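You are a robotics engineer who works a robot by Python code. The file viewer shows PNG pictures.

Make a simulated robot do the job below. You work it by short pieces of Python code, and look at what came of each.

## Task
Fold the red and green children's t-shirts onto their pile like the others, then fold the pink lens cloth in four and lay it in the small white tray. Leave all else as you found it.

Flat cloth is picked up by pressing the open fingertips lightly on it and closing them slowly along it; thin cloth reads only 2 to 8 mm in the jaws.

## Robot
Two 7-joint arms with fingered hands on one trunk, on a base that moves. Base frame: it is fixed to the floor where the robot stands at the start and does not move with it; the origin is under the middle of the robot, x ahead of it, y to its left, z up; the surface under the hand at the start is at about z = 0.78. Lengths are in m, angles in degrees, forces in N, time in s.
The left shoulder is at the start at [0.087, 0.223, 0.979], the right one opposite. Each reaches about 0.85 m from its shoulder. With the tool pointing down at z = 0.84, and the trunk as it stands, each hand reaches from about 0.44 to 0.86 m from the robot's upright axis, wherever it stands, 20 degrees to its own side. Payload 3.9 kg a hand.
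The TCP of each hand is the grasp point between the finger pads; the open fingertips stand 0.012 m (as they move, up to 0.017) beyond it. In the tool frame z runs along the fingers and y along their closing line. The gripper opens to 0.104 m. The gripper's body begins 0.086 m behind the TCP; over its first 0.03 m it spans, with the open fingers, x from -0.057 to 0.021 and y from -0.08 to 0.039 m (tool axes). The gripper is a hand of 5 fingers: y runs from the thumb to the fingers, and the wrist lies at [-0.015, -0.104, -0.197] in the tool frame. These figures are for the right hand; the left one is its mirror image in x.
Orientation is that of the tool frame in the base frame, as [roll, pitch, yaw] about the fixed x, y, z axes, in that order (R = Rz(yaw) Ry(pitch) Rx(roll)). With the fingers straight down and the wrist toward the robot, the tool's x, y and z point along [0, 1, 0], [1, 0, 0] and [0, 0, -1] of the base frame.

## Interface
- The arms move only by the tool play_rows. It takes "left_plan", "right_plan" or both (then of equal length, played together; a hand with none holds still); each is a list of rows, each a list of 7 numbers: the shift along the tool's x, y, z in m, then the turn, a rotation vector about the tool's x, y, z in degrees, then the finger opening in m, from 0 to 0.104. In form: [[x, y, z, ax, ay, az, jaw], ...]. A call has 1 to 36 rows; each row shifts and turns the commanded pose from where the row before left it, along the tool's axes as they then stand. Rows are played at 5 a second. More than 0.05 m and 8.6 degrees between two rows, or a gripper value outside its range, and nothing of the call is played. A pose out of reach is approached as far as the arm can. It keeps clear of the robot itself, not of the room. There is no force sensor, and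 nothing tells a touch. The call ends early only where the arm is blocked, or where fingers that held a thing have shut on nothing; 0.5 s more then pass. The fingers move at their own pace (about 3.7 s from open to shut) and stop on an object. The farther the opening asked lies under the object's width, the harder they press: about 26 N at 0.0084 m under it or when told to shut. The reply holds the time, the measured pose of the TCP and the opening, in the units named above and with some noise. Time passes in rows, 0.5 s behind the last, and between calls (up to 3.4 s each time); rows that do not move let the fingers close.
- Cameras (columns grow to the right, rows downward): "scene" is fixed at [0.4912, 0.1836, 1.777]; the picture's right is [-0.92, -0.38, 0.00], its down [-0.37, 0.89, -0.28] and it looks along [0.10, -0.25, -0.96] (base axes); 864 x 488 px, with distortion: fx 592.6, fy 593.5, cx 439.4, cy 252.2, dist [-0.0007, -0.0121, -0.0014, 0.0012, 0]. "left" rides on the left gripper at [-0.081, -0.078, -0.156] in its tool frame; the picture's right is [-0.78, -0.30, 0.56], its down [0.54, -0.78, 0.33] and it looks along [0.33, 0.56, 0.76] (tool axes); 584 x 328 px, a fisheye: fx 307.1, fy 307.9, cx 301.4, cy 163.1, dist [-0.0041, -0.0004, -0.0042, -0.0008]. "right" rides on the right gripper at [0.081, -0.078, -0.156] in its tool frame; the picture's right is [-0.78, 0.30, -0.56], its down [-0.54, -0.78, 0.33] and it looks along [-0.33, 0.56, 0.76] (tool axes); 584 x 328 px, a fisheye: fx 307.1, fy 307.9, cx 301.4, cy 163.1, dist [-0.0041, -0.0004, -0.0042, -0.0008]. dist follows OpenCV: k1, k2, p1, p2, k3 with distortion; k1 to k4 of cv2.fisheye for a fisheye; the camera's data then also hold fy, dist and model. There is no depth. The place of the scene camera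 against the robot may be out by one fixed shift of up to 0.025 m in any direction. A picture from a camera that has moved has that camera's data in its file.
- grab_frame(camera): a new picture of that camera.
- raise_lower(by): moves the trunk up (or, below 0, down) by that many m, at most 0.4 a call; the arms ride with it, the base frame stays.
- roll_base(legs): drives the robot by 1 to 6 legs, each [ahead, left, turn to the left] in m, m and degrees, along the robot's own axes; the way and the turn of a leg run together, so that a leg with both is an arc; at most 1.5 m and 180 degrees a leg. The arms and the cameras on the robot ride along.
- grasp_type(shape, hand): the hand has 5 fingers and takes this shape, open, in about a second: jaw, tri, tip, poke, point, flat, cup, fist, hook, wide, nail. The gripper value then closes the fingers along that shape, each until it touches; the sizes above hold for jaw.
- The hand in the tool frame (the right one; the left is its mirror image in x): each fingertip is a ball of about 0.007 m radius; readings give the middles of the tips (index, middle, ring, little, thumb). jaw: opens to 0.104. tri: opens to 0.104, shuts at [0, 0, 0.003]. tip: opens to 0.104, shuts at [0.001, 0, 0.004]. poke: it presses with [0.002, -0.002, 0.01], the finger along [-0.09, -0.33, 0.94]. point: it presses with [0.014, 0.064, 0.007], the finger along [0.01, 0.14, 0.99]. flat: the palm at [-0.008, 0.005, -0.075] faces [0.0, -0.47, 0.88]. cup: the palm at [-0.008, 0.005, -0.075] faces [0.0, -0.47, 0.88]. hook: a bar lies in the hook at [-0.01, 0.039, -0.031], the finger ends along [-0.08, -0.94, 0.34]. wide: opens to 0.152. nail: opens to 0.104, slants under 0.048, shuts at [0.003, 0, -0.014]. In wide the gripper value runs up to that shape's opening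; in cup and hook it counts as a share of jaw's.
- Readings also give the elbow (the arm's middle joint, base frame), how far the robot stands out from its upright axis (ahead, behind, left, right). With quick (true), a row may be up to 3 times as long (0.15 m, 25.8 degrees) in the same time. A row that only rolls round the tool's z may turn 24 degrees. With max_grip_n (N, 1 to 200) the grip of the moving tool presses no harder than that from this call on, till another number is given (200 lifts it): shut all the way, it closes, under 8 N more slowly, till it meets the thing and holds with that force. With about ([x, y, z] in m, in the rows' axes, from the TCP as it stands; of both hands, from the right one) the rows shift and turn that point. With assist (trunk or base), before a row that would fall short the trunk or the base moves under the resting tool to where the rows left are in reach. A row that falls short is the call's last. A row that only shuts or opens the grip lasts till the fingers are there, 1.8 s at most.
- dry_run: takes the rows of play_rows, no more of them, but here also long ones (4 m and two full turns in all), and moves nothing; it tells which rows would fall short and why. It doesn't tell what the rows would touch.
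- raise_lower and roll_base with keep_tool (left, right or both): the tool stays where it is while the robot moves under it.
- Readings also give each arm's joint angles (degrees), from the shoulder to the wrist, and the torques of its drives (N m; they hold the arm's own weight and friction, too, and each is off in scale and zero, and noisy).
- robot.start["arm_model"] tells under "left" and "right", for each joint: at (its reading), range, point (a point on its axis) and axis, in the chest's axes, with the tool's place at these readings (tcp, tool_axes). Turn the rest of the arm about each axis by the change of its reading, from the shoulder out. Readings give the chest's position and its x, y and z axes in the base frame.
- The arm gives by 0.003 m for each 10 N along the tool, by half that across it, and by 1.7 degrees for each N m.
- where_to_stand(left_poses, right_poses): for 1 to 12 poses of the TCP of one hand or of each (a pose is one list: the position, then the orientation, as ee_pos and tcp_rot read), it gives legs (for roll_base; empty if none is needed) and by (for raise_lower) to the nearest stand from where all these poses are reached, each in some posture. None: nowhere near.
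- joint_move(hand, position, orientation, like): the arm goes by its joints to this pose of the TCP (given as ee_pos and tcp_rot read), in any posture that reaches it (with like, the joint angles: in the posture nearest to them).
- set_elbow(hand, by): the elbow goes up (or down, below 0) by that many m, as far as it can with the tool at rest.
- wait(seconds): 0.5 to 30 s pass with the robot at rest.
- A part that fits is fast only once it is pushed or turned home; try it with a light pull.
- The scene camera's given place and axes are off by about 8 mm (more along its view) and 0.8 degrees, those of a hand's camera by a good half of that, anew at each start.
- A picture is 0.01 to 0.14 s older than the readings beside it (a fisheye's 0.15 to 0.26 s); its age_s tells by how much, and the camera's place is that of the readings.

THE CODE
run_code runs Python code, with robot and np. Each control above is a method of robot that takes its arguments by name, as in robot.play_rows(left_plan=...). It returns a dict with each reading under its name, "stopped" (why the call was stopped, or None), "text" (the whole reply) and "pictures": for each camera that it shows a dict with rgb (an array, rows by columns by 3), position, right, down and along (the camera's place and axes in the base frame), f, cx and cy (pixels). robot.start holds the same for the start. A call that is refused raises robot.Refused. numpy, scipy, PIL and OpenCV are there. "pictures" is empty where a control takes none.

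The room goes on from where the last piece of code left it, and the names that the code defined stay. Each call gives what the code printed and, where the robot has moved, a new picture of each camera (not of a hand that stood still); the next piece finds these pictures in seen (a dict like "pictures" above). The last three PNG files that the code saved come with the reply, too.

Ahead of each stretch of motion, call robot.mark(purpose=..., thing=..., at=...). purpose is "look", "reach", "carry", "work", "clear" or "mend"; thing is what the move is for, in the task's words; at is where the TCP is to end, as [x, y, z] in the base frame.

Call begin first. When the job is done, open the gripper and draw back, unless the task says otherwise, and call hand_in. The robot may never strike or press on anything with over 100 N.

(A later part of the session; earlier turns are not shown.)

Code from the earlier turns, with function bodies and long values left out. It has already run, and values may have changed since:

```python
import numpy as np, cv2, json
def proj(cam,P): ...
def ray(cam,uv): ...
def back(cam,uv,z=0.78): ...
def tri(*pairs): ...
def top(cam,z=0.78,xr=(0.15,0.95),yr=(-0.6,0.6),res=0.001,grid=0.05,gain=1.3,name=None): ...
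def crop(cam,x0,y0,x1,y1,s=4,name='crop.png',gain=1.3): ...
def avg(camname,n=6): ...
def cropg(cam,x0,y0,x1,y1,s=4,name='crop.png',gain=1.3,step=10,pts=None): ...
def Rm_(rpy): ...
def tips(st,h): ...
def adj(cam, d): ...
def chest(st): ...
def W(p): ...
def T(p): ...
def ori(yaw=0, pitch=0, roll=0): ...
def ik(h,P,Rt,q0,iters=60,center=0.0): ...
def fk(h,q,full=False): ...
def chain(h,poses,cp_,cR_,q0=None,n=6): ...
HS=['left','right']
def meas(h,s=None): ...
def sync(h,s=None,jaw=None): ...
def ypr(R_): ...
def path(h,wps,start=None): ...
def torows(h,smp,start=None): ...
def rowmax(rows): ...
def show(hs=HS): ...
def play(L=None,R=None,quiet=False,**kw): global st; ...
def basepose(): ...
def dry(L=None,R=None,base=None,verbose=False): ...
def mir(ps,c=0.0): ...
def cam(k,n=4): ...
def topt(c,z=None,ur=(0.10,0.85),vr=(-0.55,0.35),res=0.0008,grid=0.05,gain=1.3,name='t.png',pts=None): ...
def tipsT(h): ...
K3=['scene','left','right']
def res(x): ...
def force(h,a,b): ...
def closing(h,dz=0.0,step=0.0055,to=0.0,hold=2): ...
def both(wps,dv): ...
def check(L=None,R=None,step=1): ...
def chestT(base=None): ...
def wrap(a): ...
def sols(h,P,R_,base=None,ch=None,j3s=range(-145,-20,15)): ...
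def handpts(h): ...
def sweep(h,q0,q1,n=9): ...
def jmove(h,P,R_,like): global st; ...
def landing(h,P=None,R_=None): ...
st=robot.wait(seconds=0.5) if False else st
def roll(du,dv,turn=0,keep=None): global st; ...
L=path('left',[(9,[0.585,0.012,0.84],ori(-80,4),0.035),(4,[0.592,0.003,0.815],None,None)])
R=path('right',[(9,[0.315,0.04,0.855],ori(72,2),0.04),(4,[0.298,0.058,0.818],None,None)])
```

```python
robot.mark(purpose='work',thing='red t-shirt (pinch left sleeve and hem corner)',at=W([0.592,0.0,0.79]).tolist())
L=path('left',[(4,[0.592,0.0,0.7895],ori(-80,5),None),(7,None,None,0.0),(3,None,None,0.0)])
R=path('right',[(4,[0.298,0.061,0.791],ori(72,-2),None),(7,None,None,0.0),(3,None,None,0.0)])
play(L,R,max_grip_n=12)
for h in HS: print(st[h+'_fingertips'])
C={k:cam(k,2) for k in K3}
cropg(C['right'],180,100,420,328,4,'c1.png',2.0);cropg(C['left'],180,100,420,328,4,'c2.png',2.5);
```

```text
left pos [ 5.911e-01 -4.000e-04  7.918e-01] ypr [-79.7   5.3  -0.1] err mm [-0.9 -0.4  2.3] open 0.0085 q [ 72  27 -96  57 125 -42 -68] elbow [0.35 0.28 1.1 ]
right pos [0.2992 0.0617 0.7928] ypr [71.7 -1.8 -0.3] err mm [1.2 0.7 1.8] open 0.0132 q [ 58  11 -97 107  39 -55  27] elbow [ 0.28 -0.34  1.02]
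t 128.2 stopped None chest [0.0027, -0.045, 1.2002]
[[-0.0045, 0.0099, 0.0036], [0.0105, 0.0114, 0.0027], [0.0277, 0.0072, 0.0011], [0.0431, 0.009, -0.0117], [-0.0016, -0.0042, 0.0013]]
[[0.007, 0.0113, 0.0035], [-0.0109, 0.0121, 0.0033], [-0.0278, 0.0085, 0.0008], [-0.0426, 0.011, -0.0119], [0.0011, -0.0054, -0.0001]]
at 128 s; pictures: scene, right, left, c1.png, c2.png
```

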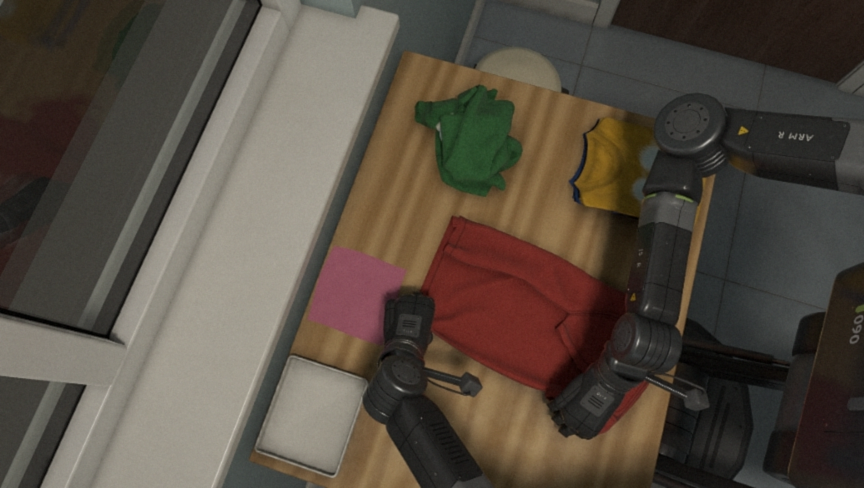

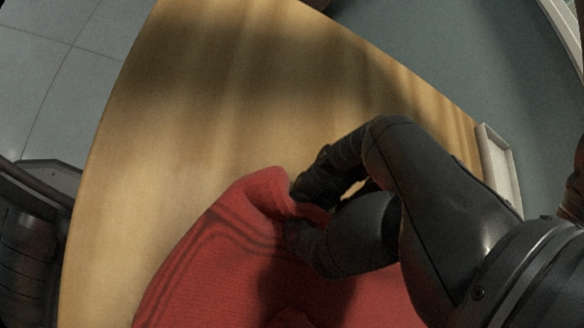

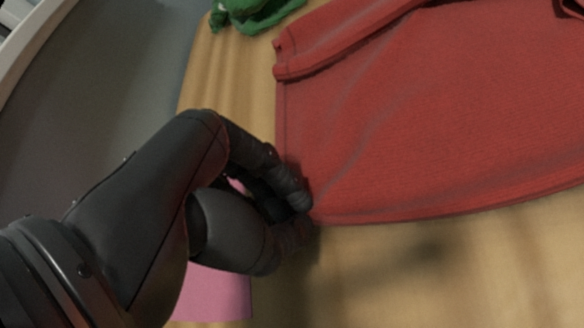

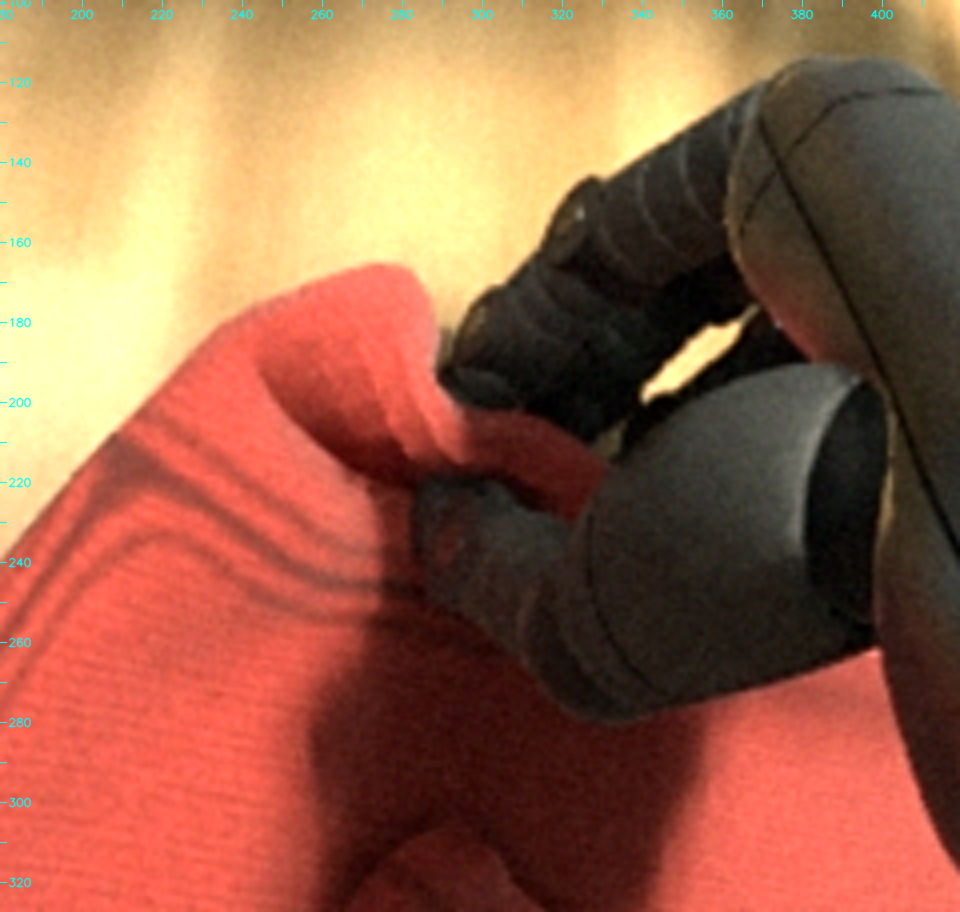

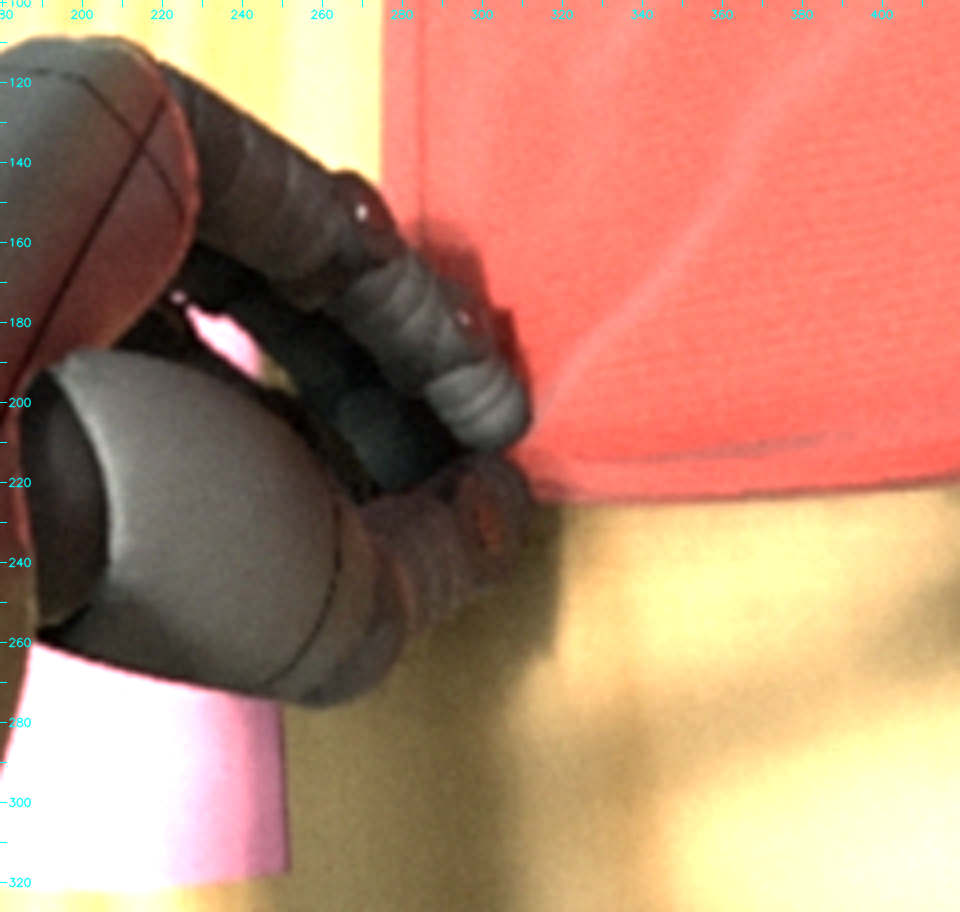

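```python
robot.mark(purpose='work',thing='red t-shirt (fold the left side in)',at=W([0.297,0.03,0.83]).tolist())
play(path('left',[(5,[0.591,-0.012,0.813],ori(-80,-3),None)]),path('right',[(5,[0.298,0.038,0.826],ori(76,5),None)]))
for h in HS: print(st[h+'_fingertips'])
C={k:cam(k,2) for k in K3}
cropg(C['left'],180,100,420,328,4,'c2.png',2.5);
```

```text
left pos [ 0.5907 -0.0111  0.8124] ypr [-79.7  -2.9   0. ] err mm [-0.3  0.9 -0.6] open 0.0079 q [  80   23 -106   59  121  -43  -55] elbow [0.37 0.26 1.13]
right pos [0.298  0.0378 0.8254] ypr [75.8  5.   0.1] err mm [ 0.  -0.2 -0.6] open 0.0126 q [ 61  20 -97 115  41 -48  23] elbow [ 0.28 -0.39  1.04]
t 129.7 stopped None chest [0.0039, -0.0453, 1.2002]
[[-0.0066, 0.0103, 0.0049], [0.0113, 0.0097, 0.0029], [0.027, 0.0054, 0.0013], [0.0431, 0.009, -0.0117], [-0.002, -0.0045, 0.0006]]
[[0.007, 0.0113, 0.0035], [-0.0104, 0.0125, 0.0018], [-0.0278, 0.0085, 0.0008], [-0.0426, 0.011, -0.0119], [0.0022, -0.0047, -0.0002]]
at 130 s; pictures: scene, right, left, c2.png
```

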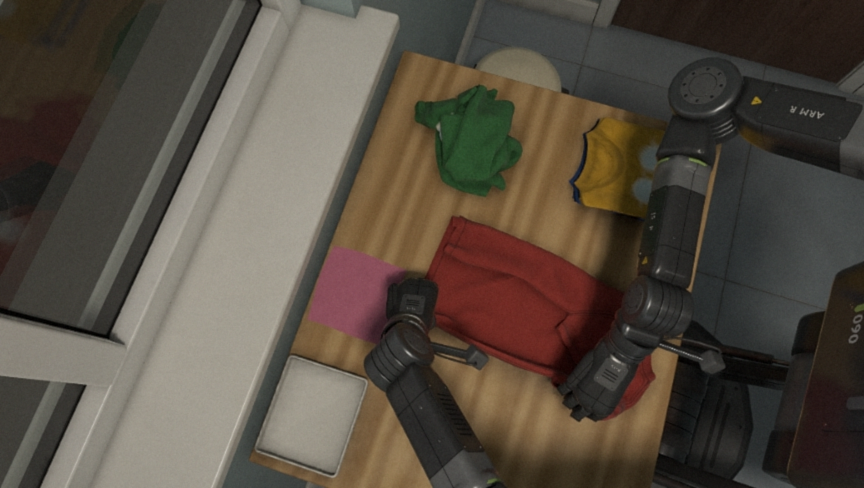

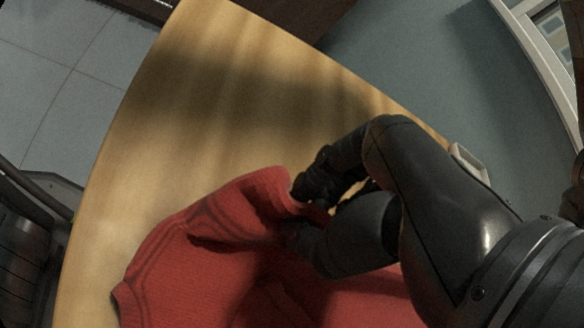

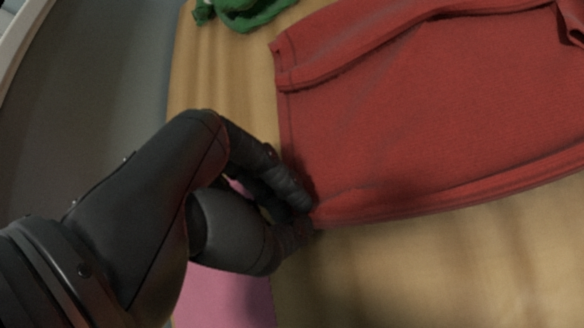

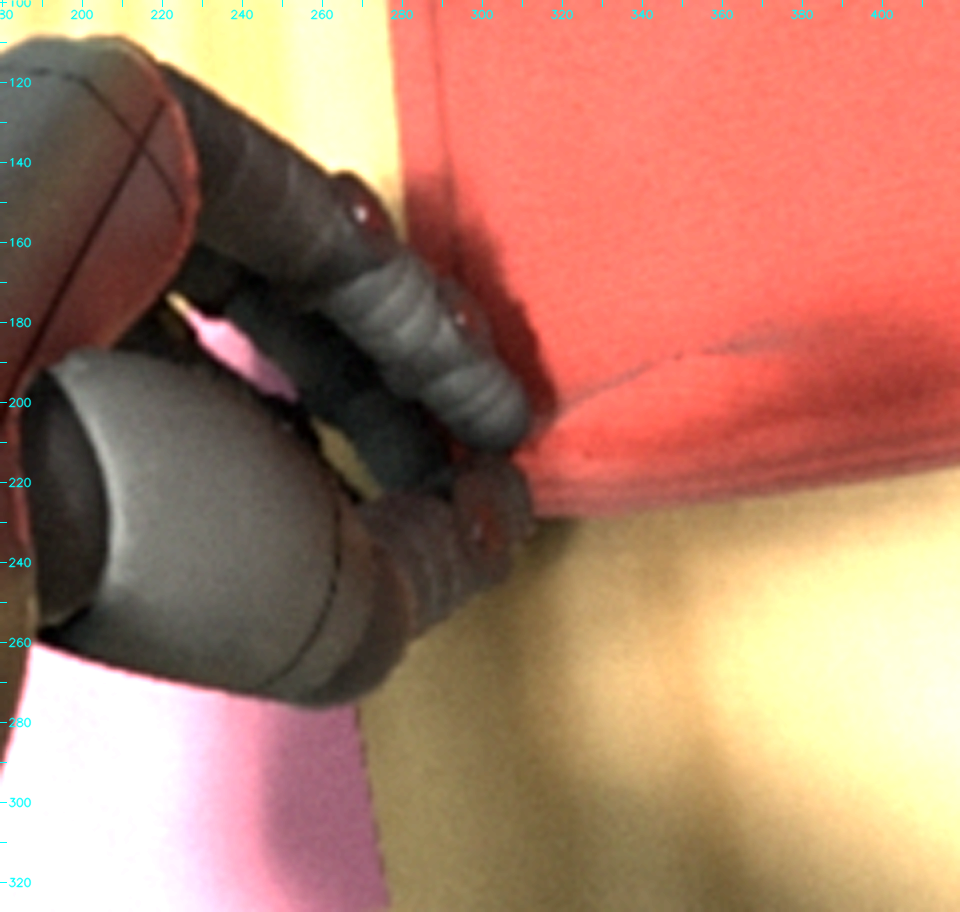

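```python
print('left collar tip',T(back(C['right'],[(112,291)],0.783)))
L=path('left',[(4,[0.589,-0.042,0.823],ori(-82,-14),None),(5,[0.587,-0.068,0.808],ori(-84,-25),None)])
R=path('right',[(4,[0.294,0.0,0.834],ori(88,15),None),(5,[0.290,-0.036,0.816],ori(100,25),None)])
if check(L,R):
    robot.mark(purpose='work',thing='red t-shirt (fold the left side in)',at=W([0.29,-0.036,0.816]).tolist())
    play(L,R)
    C={k:cam(k,3) for k in K3}
    topt(C['scene'],ur=(0.1,0.7),vr=(-0.38,0.25),res=0.0006,gain=2,name='c2.png')
```

```text
left collar tip [[ 0.1986967  -0.02330153  0.783     ]]
dry: every row is in reach
left pos [ 0.587  -0.0683  0.8079] ypr [-83.7 -25.   -0.2] err mm [-0.  -0.3 -0.1] open 0.0076 q [  82   -1 -114   36  114  -60  -46] elbow [0.37 0.12 1.14]
right pos [ 0.2905 -0.0373  0.8157] ypr [99.8 24.9  0.1] err mm [ 0.5 -1.3 -0.3] open 0.0114 q [  61   37 -100  107  120  -27  -75] elbow [ 0.23 -0.47  1.06]
t 132.6 stopped None chest [0.0041, -0.0467, 1.2]
at 133 s; pictures: scene, right, left, c2.png
```

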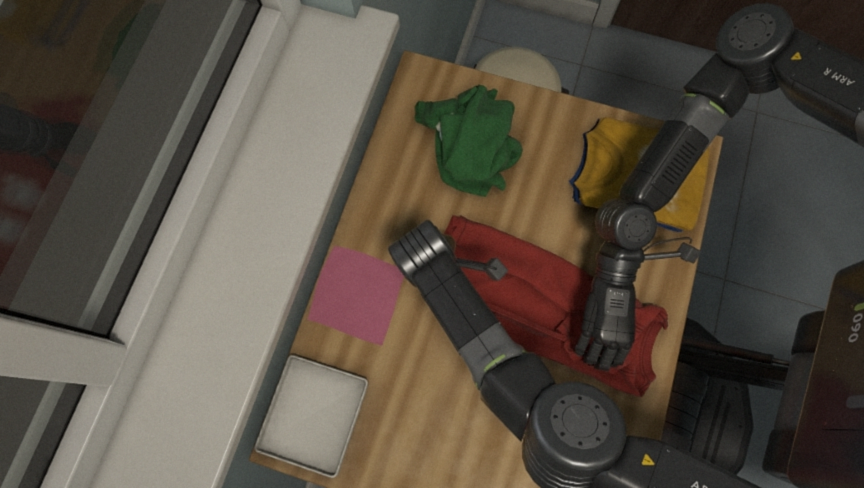

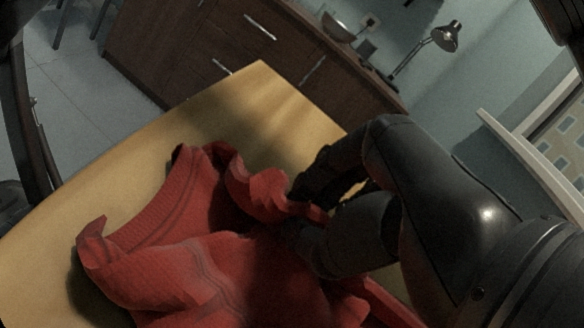

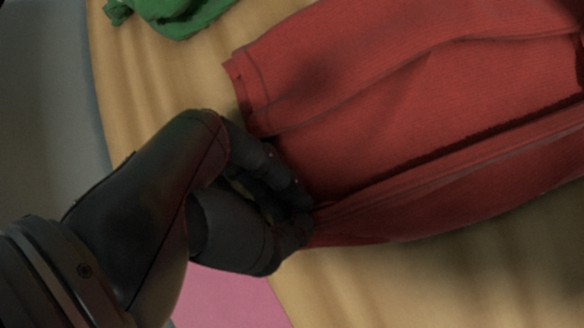

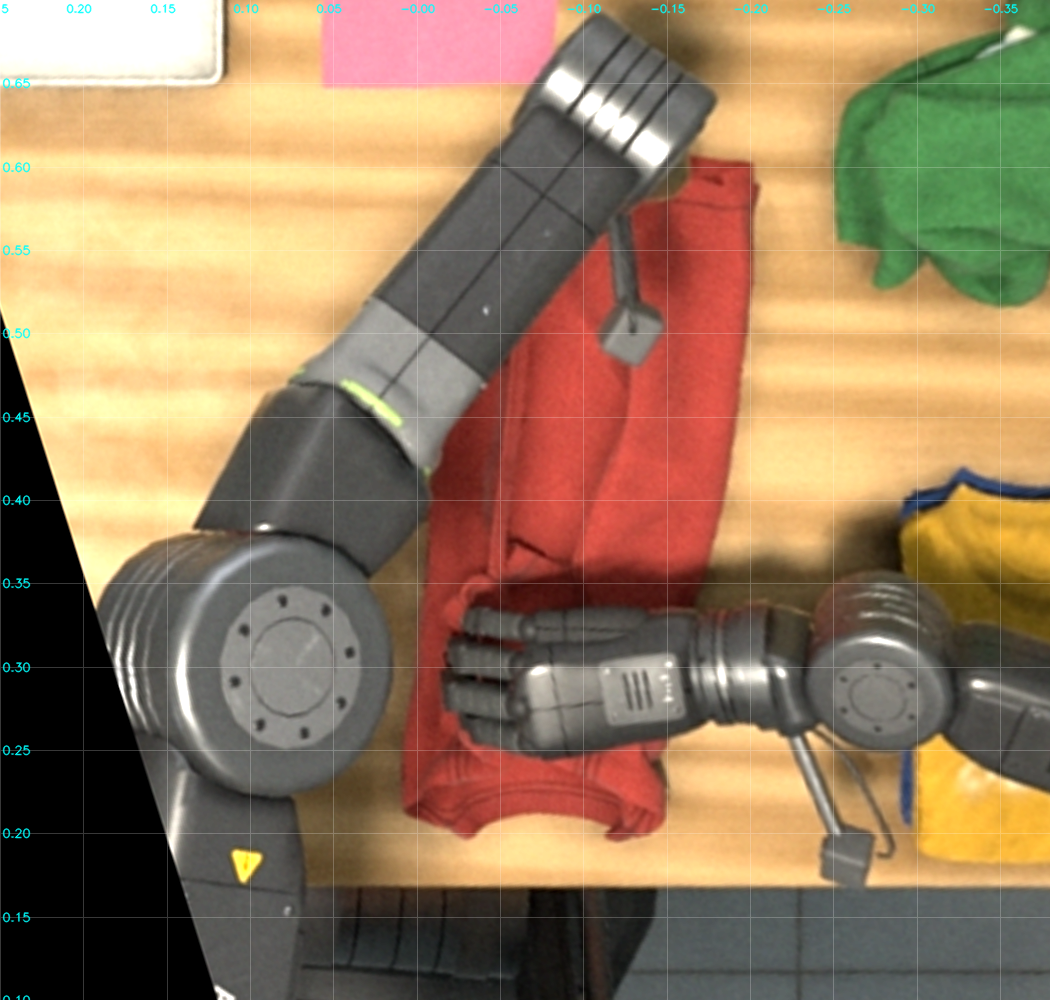

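```python
L=path('left',[(2,[0.587,-0.069,0.806],None,0.008),(5,[0.586,-0.085,0.808],ori(-80,-5),0.032),(3,[0.585,-0.112,0.809],ori(-78,3),0.04),(6,[0.55,-0.03,0.90],ori(-55,0),0.044)])
R=path('right',[(2,[0.290,-0.037,0.813],None,0.010),(5,[0.290,-0.052,0.816],ori(95,5),0.036),(4,[0.290,-0.09,0.817],ori(92,-5),0.04),(6,[0.36,-0.17,0.90],ori(68,0),0.044)])
if check(L,R):
    robot.mark(purpose='clear',thing='red t-shirt (left flap)',at=W([0.36,-0.17,0.90]).tolist())
    play(L,R)
    C={k:cam(k,3) for k in K3}
    topt(C['scene'],ur=(0.1,0.7),vr=(-0.38,0.25),res=0.0006,gain=2,name='c2.png')
    topt(C['right'],z=0.79,ur=(0.15,0.45),vr=(-0.25,0.08),res=0.0004,gain=2,name='c3.png')
```

```text
dry: every row is in reach
left pos [ 0.5501 -0.0291  0.9004] ypr [-54.9   0.2  -0.2] err mm [0.1 0.9 0.4] open 0.0438 q [ 103   28 -127   92   90  -23   16] elbow [0.36 0.29 1.25]
right pos [ 0.3598 -0.1694  0.8985] ypr [67.8 -0.2 -0.2] err mm [-0.2  0.6 -1.5] open 0.0426 q [  97   50 -118  124   75  -32    6] elbow [ 0.22 -0.53  1.21]
t 137.1 stopped None chest [0.0038, -0.0463, 1.1997]
at 137 s; pictures: scene, right, left, c2.png, c3.png
```

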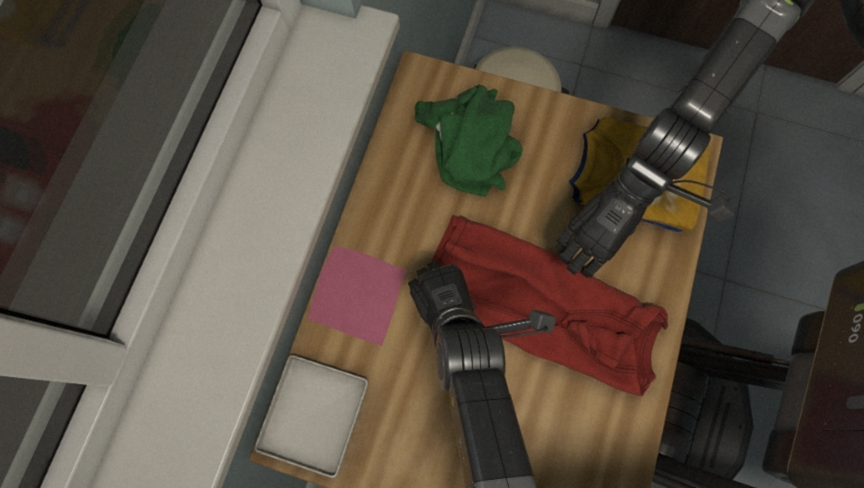

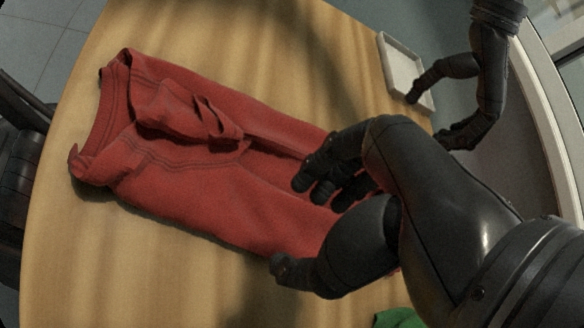

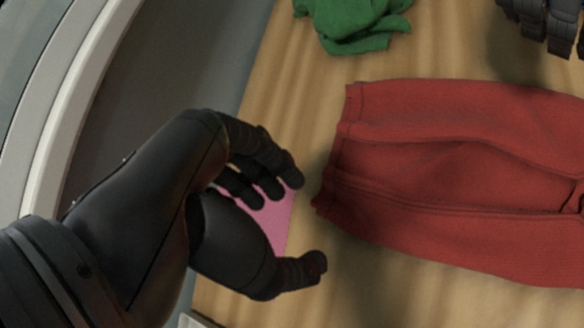

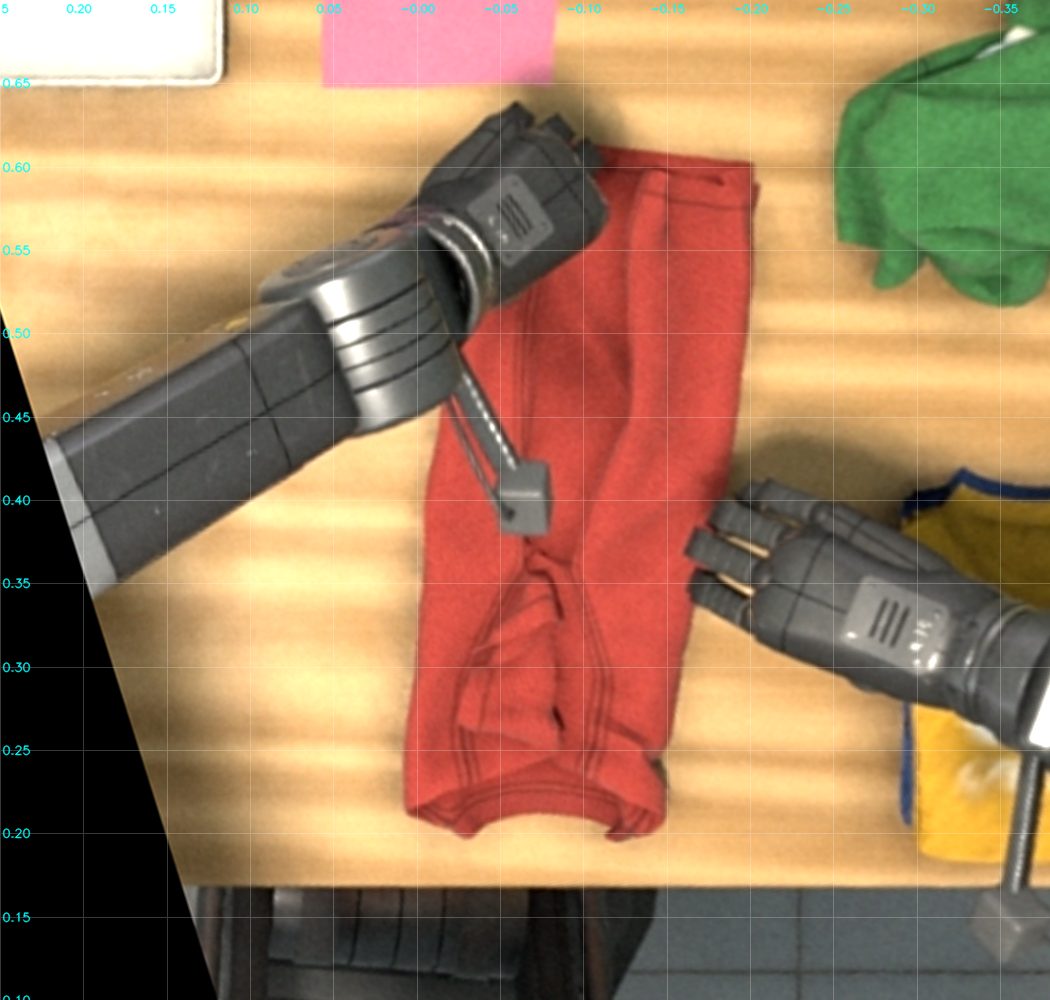

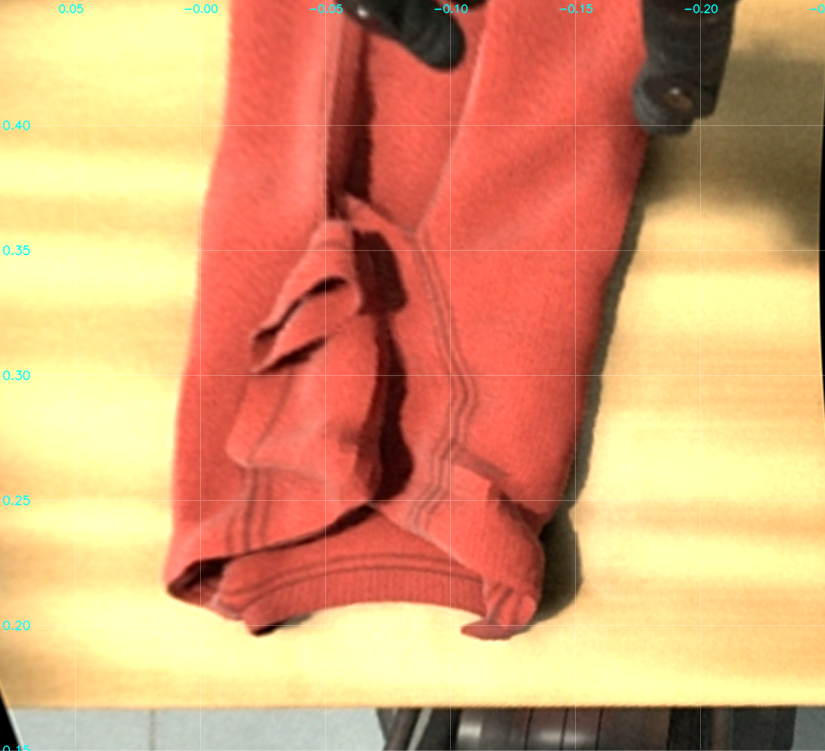

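```python
def oL(yaw0=0,pit=0,ps=20,ro=10): return ori(yaw0-ps,pit,-ro)
def oR(yaw0=0,pit=0,ps=20,ro=10): return ori(yaw0+ps,pit,ro)
print('cam left offset',np.round(oL()@[-0.081,-0.078,-0.156],3),'right',np.round(oR()@[0.081,-0.078,-0.156],3))
topt(C['left'],z=0.786,ur=(0.4,0.68),vr=(-0.25,0.08),res=0.0004,gain=2,name='c3.png')
def pair(c,yaw0,pit,half=0.057):
    d=np.array([-np.sin(np.radians(yaw0)),np.cos(np.radians(yaw0)),0])*half
    return (np.array(c)+d,oL(yaw0,pit)),(np.array(c)-d,oR(yaw0,pit))
keys=[([0.587,-0.118,0.83],-7,0),([0.587,-0.118,0.79],-7,0),([0.42,-0.097,0.96],-7,5),([0.26,-0.078,0.82],-7,10),([0.40,-0.095,0.85],-7,0),([0.40,-0.095,0.79],-7,0),([0.38,-0.1,1.03],-3,0),([0.45,-0.375,1.03],0,0),([0.3,-0.375,0.93],0,0),([0.205,-0.375,0.84],0,0)]
pp=[pair(*k) for k in keys]
for b in [(-0.08,-0.2,-5),(-0.08,-0.15,-5),(-0.08,-0.15,-15),(-0.08,-0.25,-5)]:
    dry([p[0] for p in pp],[p[1] for p in pp],base=b)
```

```text
cam left offset [-0.091 -0.023  0.168] right [-0.091  0.023  0.168]
(-0.08, -0.2, -5) | right hand would fall short: row 2 (row 2: the arm is stretched; short by 0.023 m and 0.0 degrees; another posture of the arm reaches the last pose; with assist the robot looks for a place from which the rows are in reach)
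(-0.08, -0.15, -5) | every row is in reach
(-0.08, -0.15, -15) | right hand would fall short: row 1, 2 (row 1: the arm is stretched; short by 0.022 m and 3.0 degrees; another posture of the arm reaches the last pose; with assist the robot looks for a place from which the rows are in reach)
(-0.08, -0.25, -5) | right hand would fall short: row 1, 2 (row 1: the arm is stretched; short by 0.013 m and 2.0 degrees; another posture of the arm reaches the last pose; with assist the robot looks for a place from which the rows are in reach)
at 137 s; pictures: scene, c3.png
```

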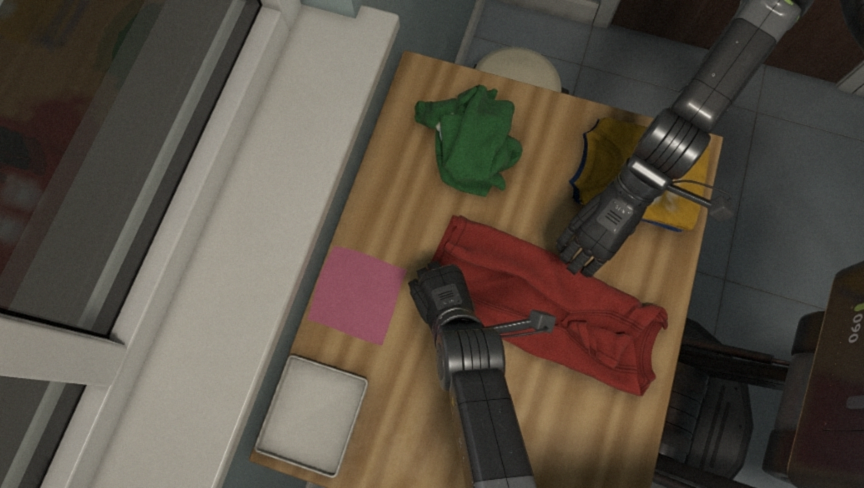

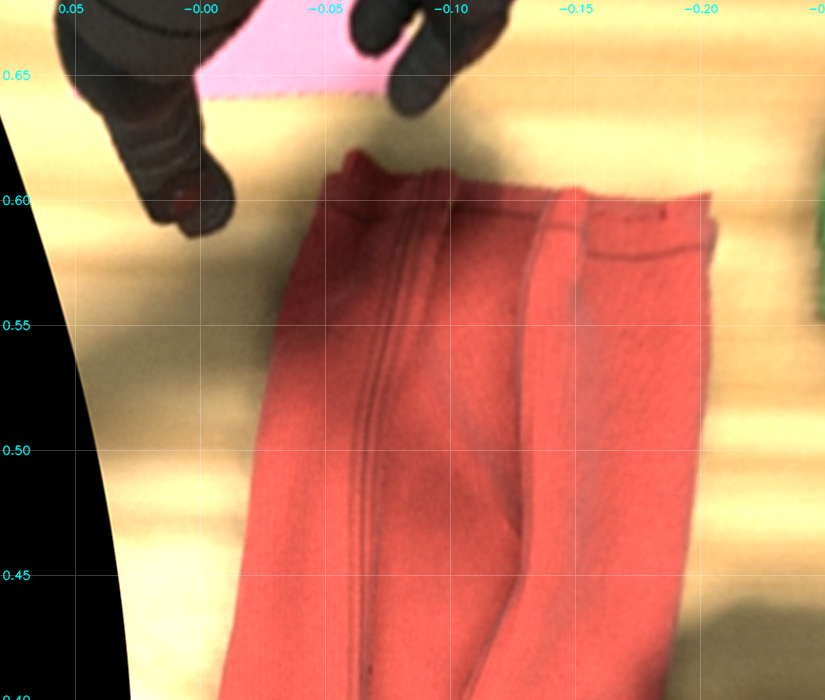

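```python
robot.mark(purpose='reach',thing='red t-shirt (hem)',at=W([0.588,-0.070,0.79]).tolist())
roll(-0.095,-0.11,keep='both')
L=path('left',[(8,[0.583,-0.062,0.85],oL(-7),0.042),(4,[0.588,-0.070,0.818],None,None)])
R=path('right',[(8,[0.56,-0.185,0.86],oR(-7),0.042),(4,[0.578,-0.182,0.818],None,None)])
if check(L,R):
    play(L,R)
    C={k:cam(k,3) for k in K3}
    topt(C['left'],z=0.786,ur=(0.48,0.68),vr=(-0.25,0.05),res=0.0003,gain=2,name='c2.png',pts=np.r_[landing('left'),landing('right')])
    topt(C['right'],z=0.786,ur=(0.48,0.68),vr=(-0.25,0.05),res=0.0003,gain=2,name='c3.png',pts=np.r_[landing('left'),landing('right')])
```

```text
base [-0.07  -0.157  0.   ] -5.0 None
dry: every row is in reach
left pos [ 0.588  -0.071   0.8185] ypr [-27.  -0. -10.] err mm [ 0.  -1.   0.5] open 0.043 q [  84   23 -117   52  114  -24    1] elbow [0.28 0.15 1.15]
right pos [ 0.5782 -0.1819  0.8179] ypr [12.9 -0.1 10.1] err mm [ 0.2  0.1 -0.1] open 0.0415 q [  78    2 -106   41   83  -32   33] elbow [ 0.24 -0.4   1.12]
t 144.2 stopped None chest [-0.078, -0.162, 1.2001]
at 144 s; pictures: scene, right, left, c2.png, c3.png
```

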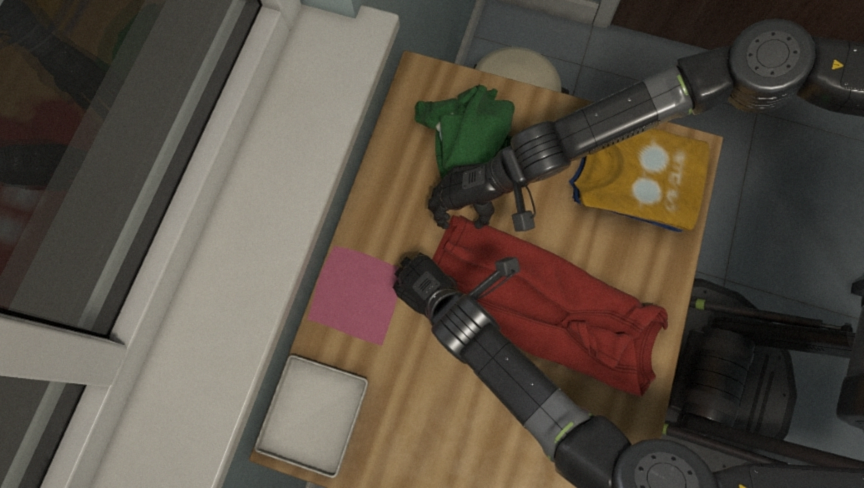

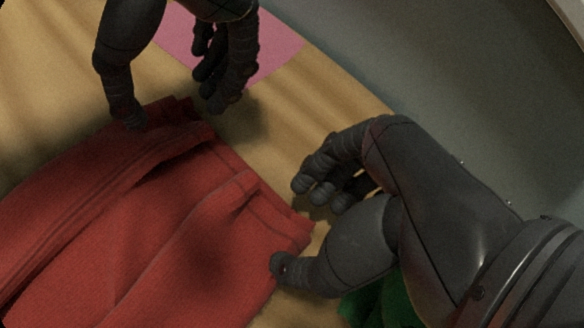

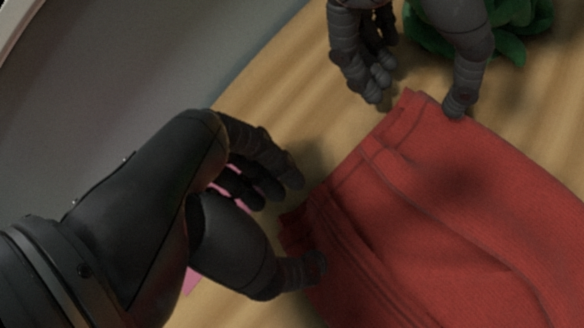

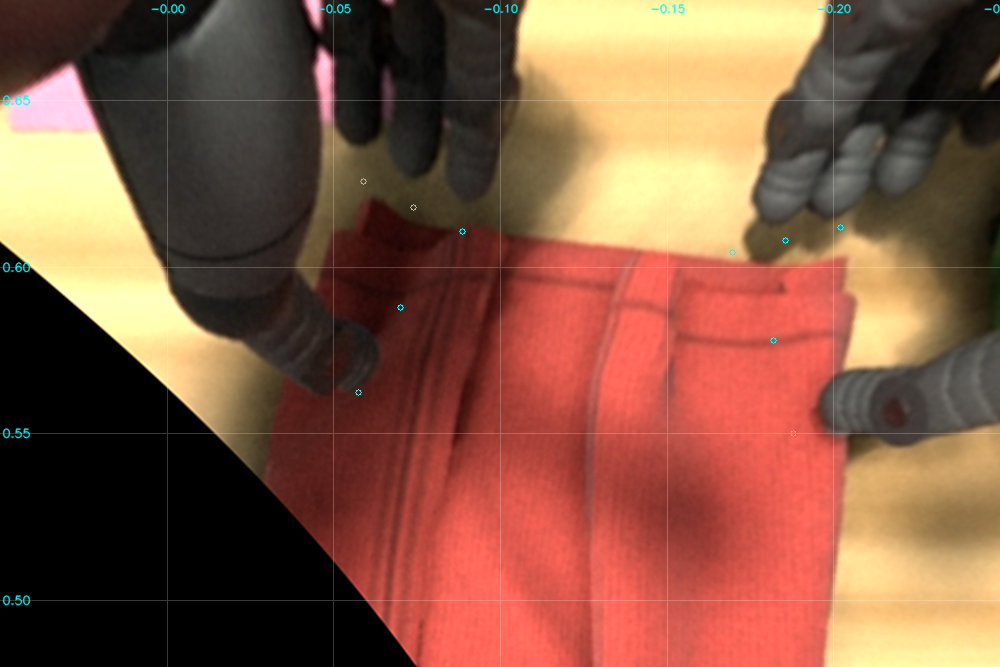

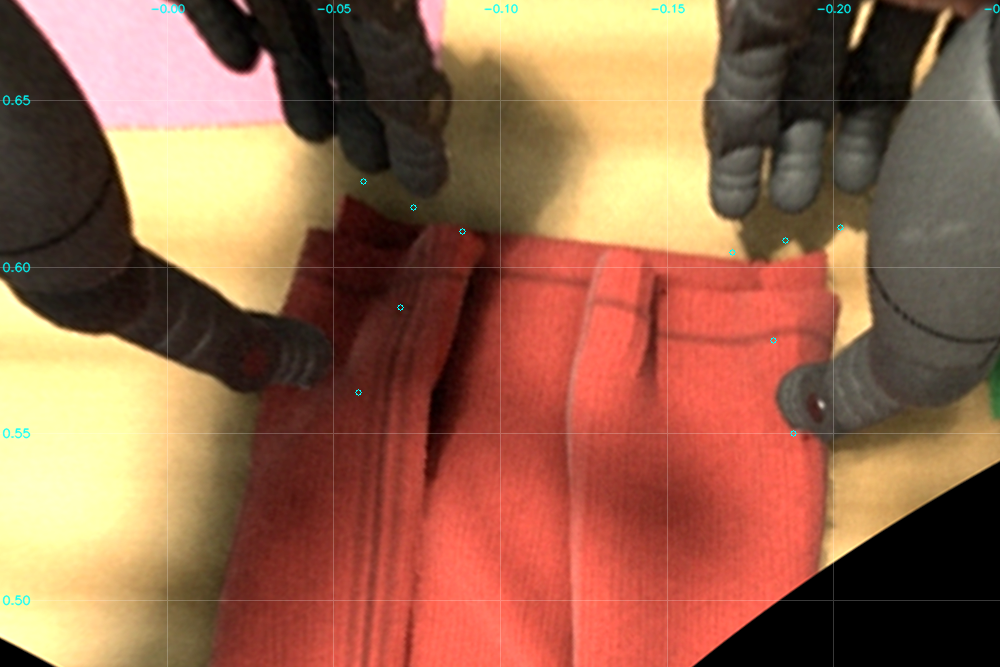

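```python
robot.mark(purpose='work',thing='red t-shirt (fold it in half)',at=W([0.56,-0.067,0.84]).tolist())
L=path('left',[(4,[0.586,-0.069,0.7895],None,None),(8,None,None,0.0),(2,None,None,0.0)])
R=path('right',[(4,[0.575,-0.177,0.7895],None,None),(8,None,None,0.0),(2,None,None,0.0)])
play(L,R,max_grip_n=14)
for h in HS: print(st[h+'_fingertips'])
if min(st['left_opening'],st['right_opening'])>0.006:
    play(path('left',[(5,[0.562,-0.065,0.84],None,None)]),path('right',[(5,[0.551,-0.175,0.84],None,None)]))
```

```text
left pos [ 0.5872 -0.0705  0.7934] ypr [-27.    0.3  -9.9] err mm [ 1.2 -1.5  3.9] open 0.0121 q [  80   22 -114   48  114  -24   -3] elbow [0.27 0.14 1.13]
right pos [ 0.5768 -0.1757  0.7932] ypr [13.1  0.3 10.1] err mm [1.8 1.3 3.7] open 0.0116 q [  74   -1 -105   35   83  -30   30] elbow [ 0.24 -0.38  1.1 ]
t 149.4 stopped None chest [-0.0793, -0.1622, 1.2002]
[[-0.0073, 0.0119, 0.0027], [0.0109, 0.0117, 0.0031], [0.0279, 0.0087, -0.0006], [0.0427, 0.0102, -0.0117], [-0.0006, -0.0063, 0.0]]
[[0.0059, 0.0128, 0.0025], [-0.0109, 0.0121, 0.0031], [-0.0286, 0.0085, 0.0004], [-0.0432, 0.0112, -0.0131], [0.0017, -0.0032, 0.0002]]
left pos [ 0.5615 -0.0658  0.84  ] ypr [-27.  -0. -10.] err mm [-0.5 -0.8  0. ] open 0.0058 q [  92   27 -126   66  108  -20   14] elbow [0.27 0.17 1.19]
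right pos [ 0.5515 -0.1755  0.8407] ypr [12.9 -0.1 10.2] err mm [ 0.5 -0.5  0.7] open 0.0053 q [  84    7 -112   57   75  -32   50] elbow [ 0.25 -0.43  1.15]
t 151.7 stopped None chest [-0.0781, -0.162, 1.2]
at 152 s; pictures: scene, right, left
```

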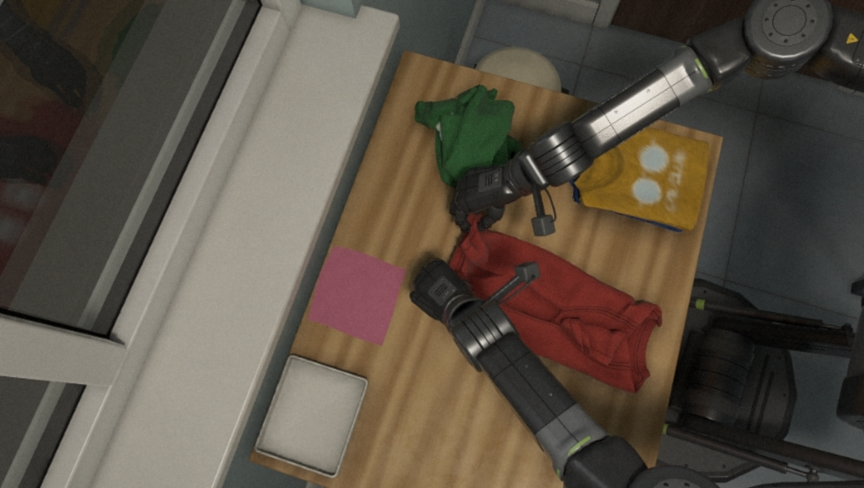

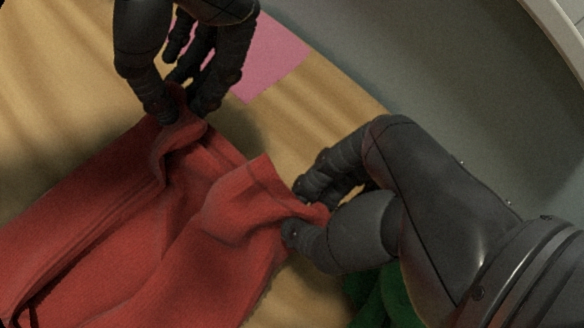

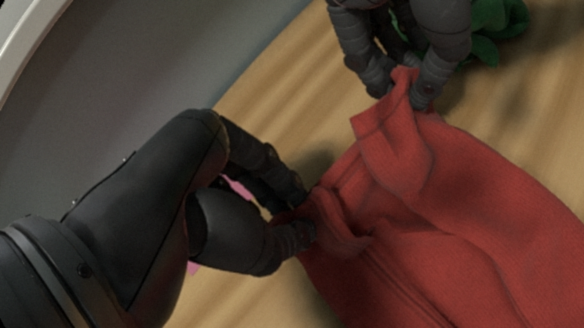

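```python
c=cam('scene',3); topt(c,ur=(0.1,0.7),vr=(-0.38,0.25),res=0.0006,gain=2,name='c1.png')
def pairpath(keys,half=0.056):
    Lw=[];Rw=[]
    for n,c,yaw0,pit,j in keys:
        a,b=pair(c,yaw0,pit,half); Lw.append((n,a[0],a[1],j)); Rw.append((n,b[0],b[1],j))
    return path('left',Lw),path('right',Rw)
L,R=pairpath([(7,[0.43,-0.104,0.935],-7,8,None),(7,[0.305,-0.089,0.845],-7,18,None)])
if check(L,R):
    robot.mark(purpose='work',thing='red t-shirt (fold it in half)',at=W([0.305,-0.033,0.845]).tolist())
    play(L,R)
    C={k:cam(k,3) for k in K3}
    topt(C['scene'],z=0.79,ur=(0.1,0.55),vr=(-0.5,0.1),res=0.0006,gain=2,name='c2.png')
```

```text
dry: every row is in reach
left pos [ 0.3111 -0.0335  0.8445] ypr [-27.2  18.   -9.8] err mm [-0.8 -0.1 -0.5] open 0.0016 q [  65   66 -108  130  -12  -41   98] elbow [0.12 0.34 1.13]
right pos [ 0.2982 -0.1451  0.846 ] ypr [13.2 18.   9.7] err mm [ 0.  -0.6  1. ] open 0.0043 q [  74   20 -117  122    0  -77  115] elbow [ 0.21 -0.5   1.1 ]
t 155.7 stopped None chest [-0.0807, -0.1616, 1.1996]
at 156 s; pictures: scene, right, left, c1.png, c2.png
```

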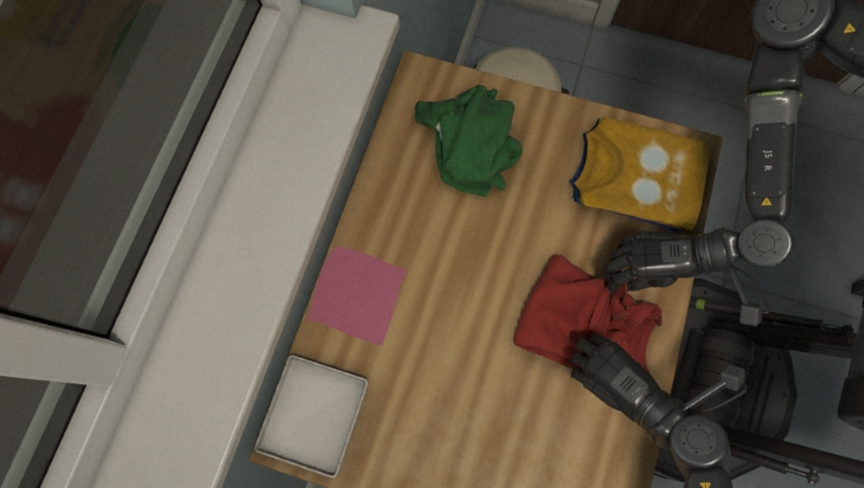

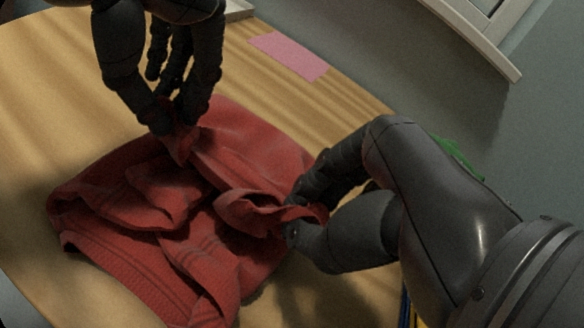

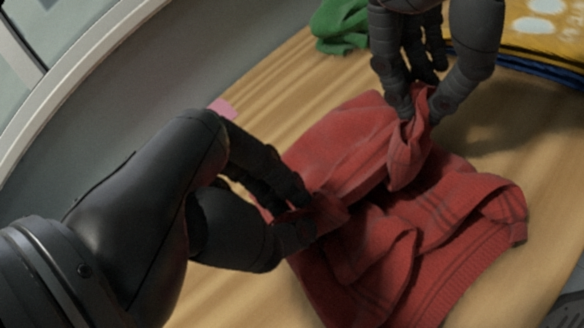

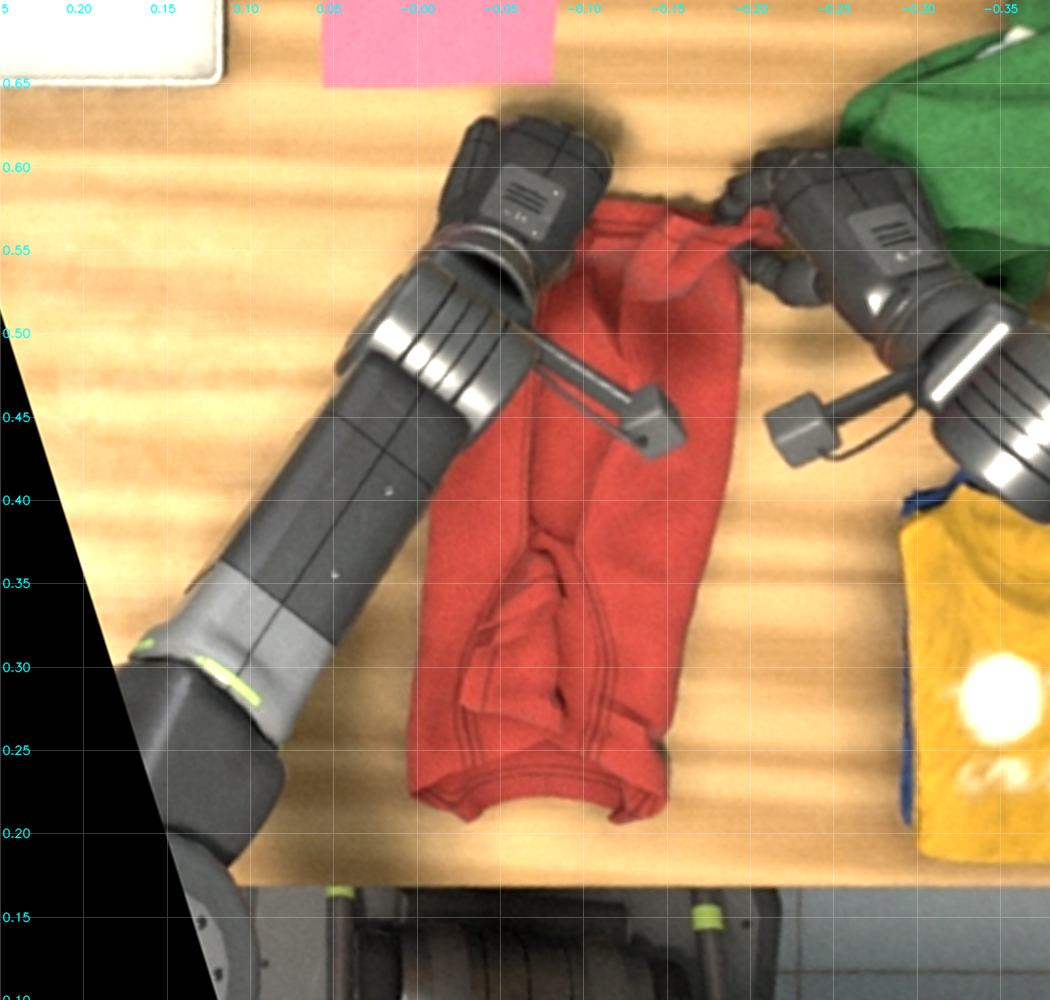

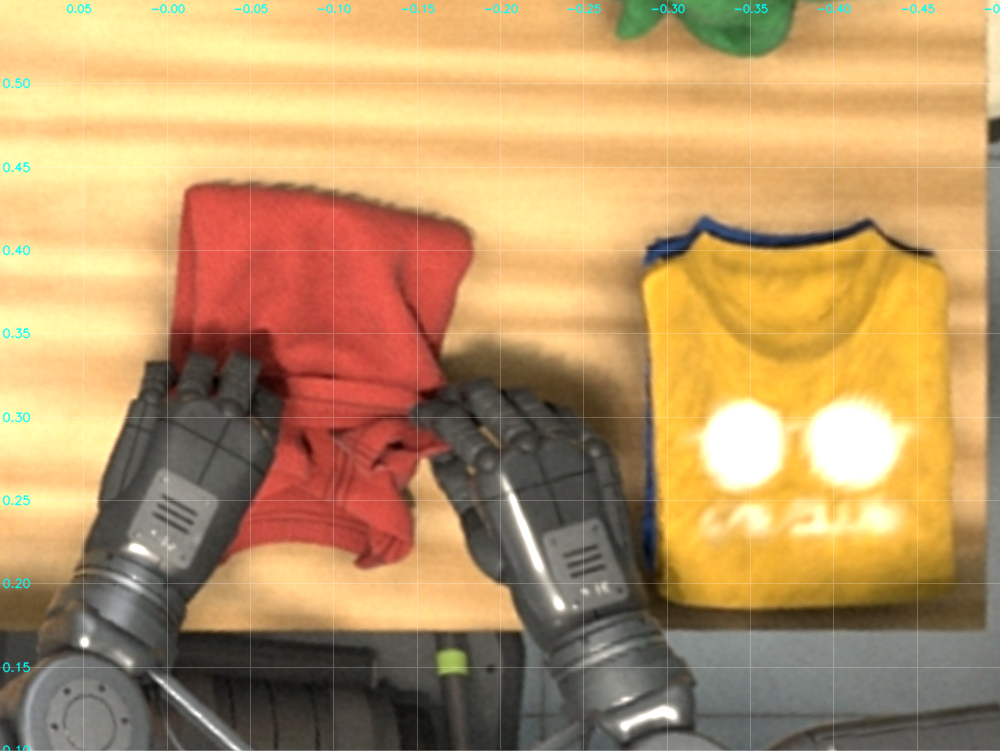

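```python
L,R=pairpath([(4,[0.288,-0.087,0.823],-7,15,0.0),(5,[0.276,-0.085,0.822],-7,3,0.03),(4,[0.235,-0.080,0.821],-7,-10,0.036),(4,[0.25,-0.082,0.875],-7,-8,0.044),(6,[0.39,-0.098,0.875],-8,0,0.048)])
if check(L,R):
    robot.mark(purpose='clear',thing='red t-shirt (lay the hem down)',at=W([0.397,-0.042,0.875]).tolist())
    play(L,R)
    C={k:cam(k,3) for k in K3}
    topt(C['scene'],z=0.79,ur=(0.1,0.55),vr=(-0.5,0.1),res=0.0006,gain=2,name='c1.png')
    topt(C['left'],z=0.795,ur=(0.18,0.48),vr=(-0.25,0.05),res=0.0003,gain=2,name='c2.png')
    topt(C['right'],z=0.795,ur=(0.18,0.48),vr=(-0.25,0.05),res=0.0003,gain=2,name='c3.png')
```

```text
dry: every row is in reach
left pos [ 0.3977 -0.0431  0.8743] ypr [-28.    0.1 -10.1] err mm [-0.1 -0.6 -0.7] open 0.0479 q [  93   52 -117  112   51  -33   62] elbow [0.2  0.29 1.2 ]
right pos [ 0.3824 -0.154   0.876 ] ypr [12.  -0.1 10. ] err mm [ 0.2 -0.6  1. ] open 0.0473 q [  86   20 -108  105   41  -55   91] elbow [ 0.23 -0.5   1.17]
t 160.9 stopped None chest [-0.0799, -0.1616, 1.2008]
at 161 s; pictures: scene, right, left, c1.png, c2.png, c3.png
```

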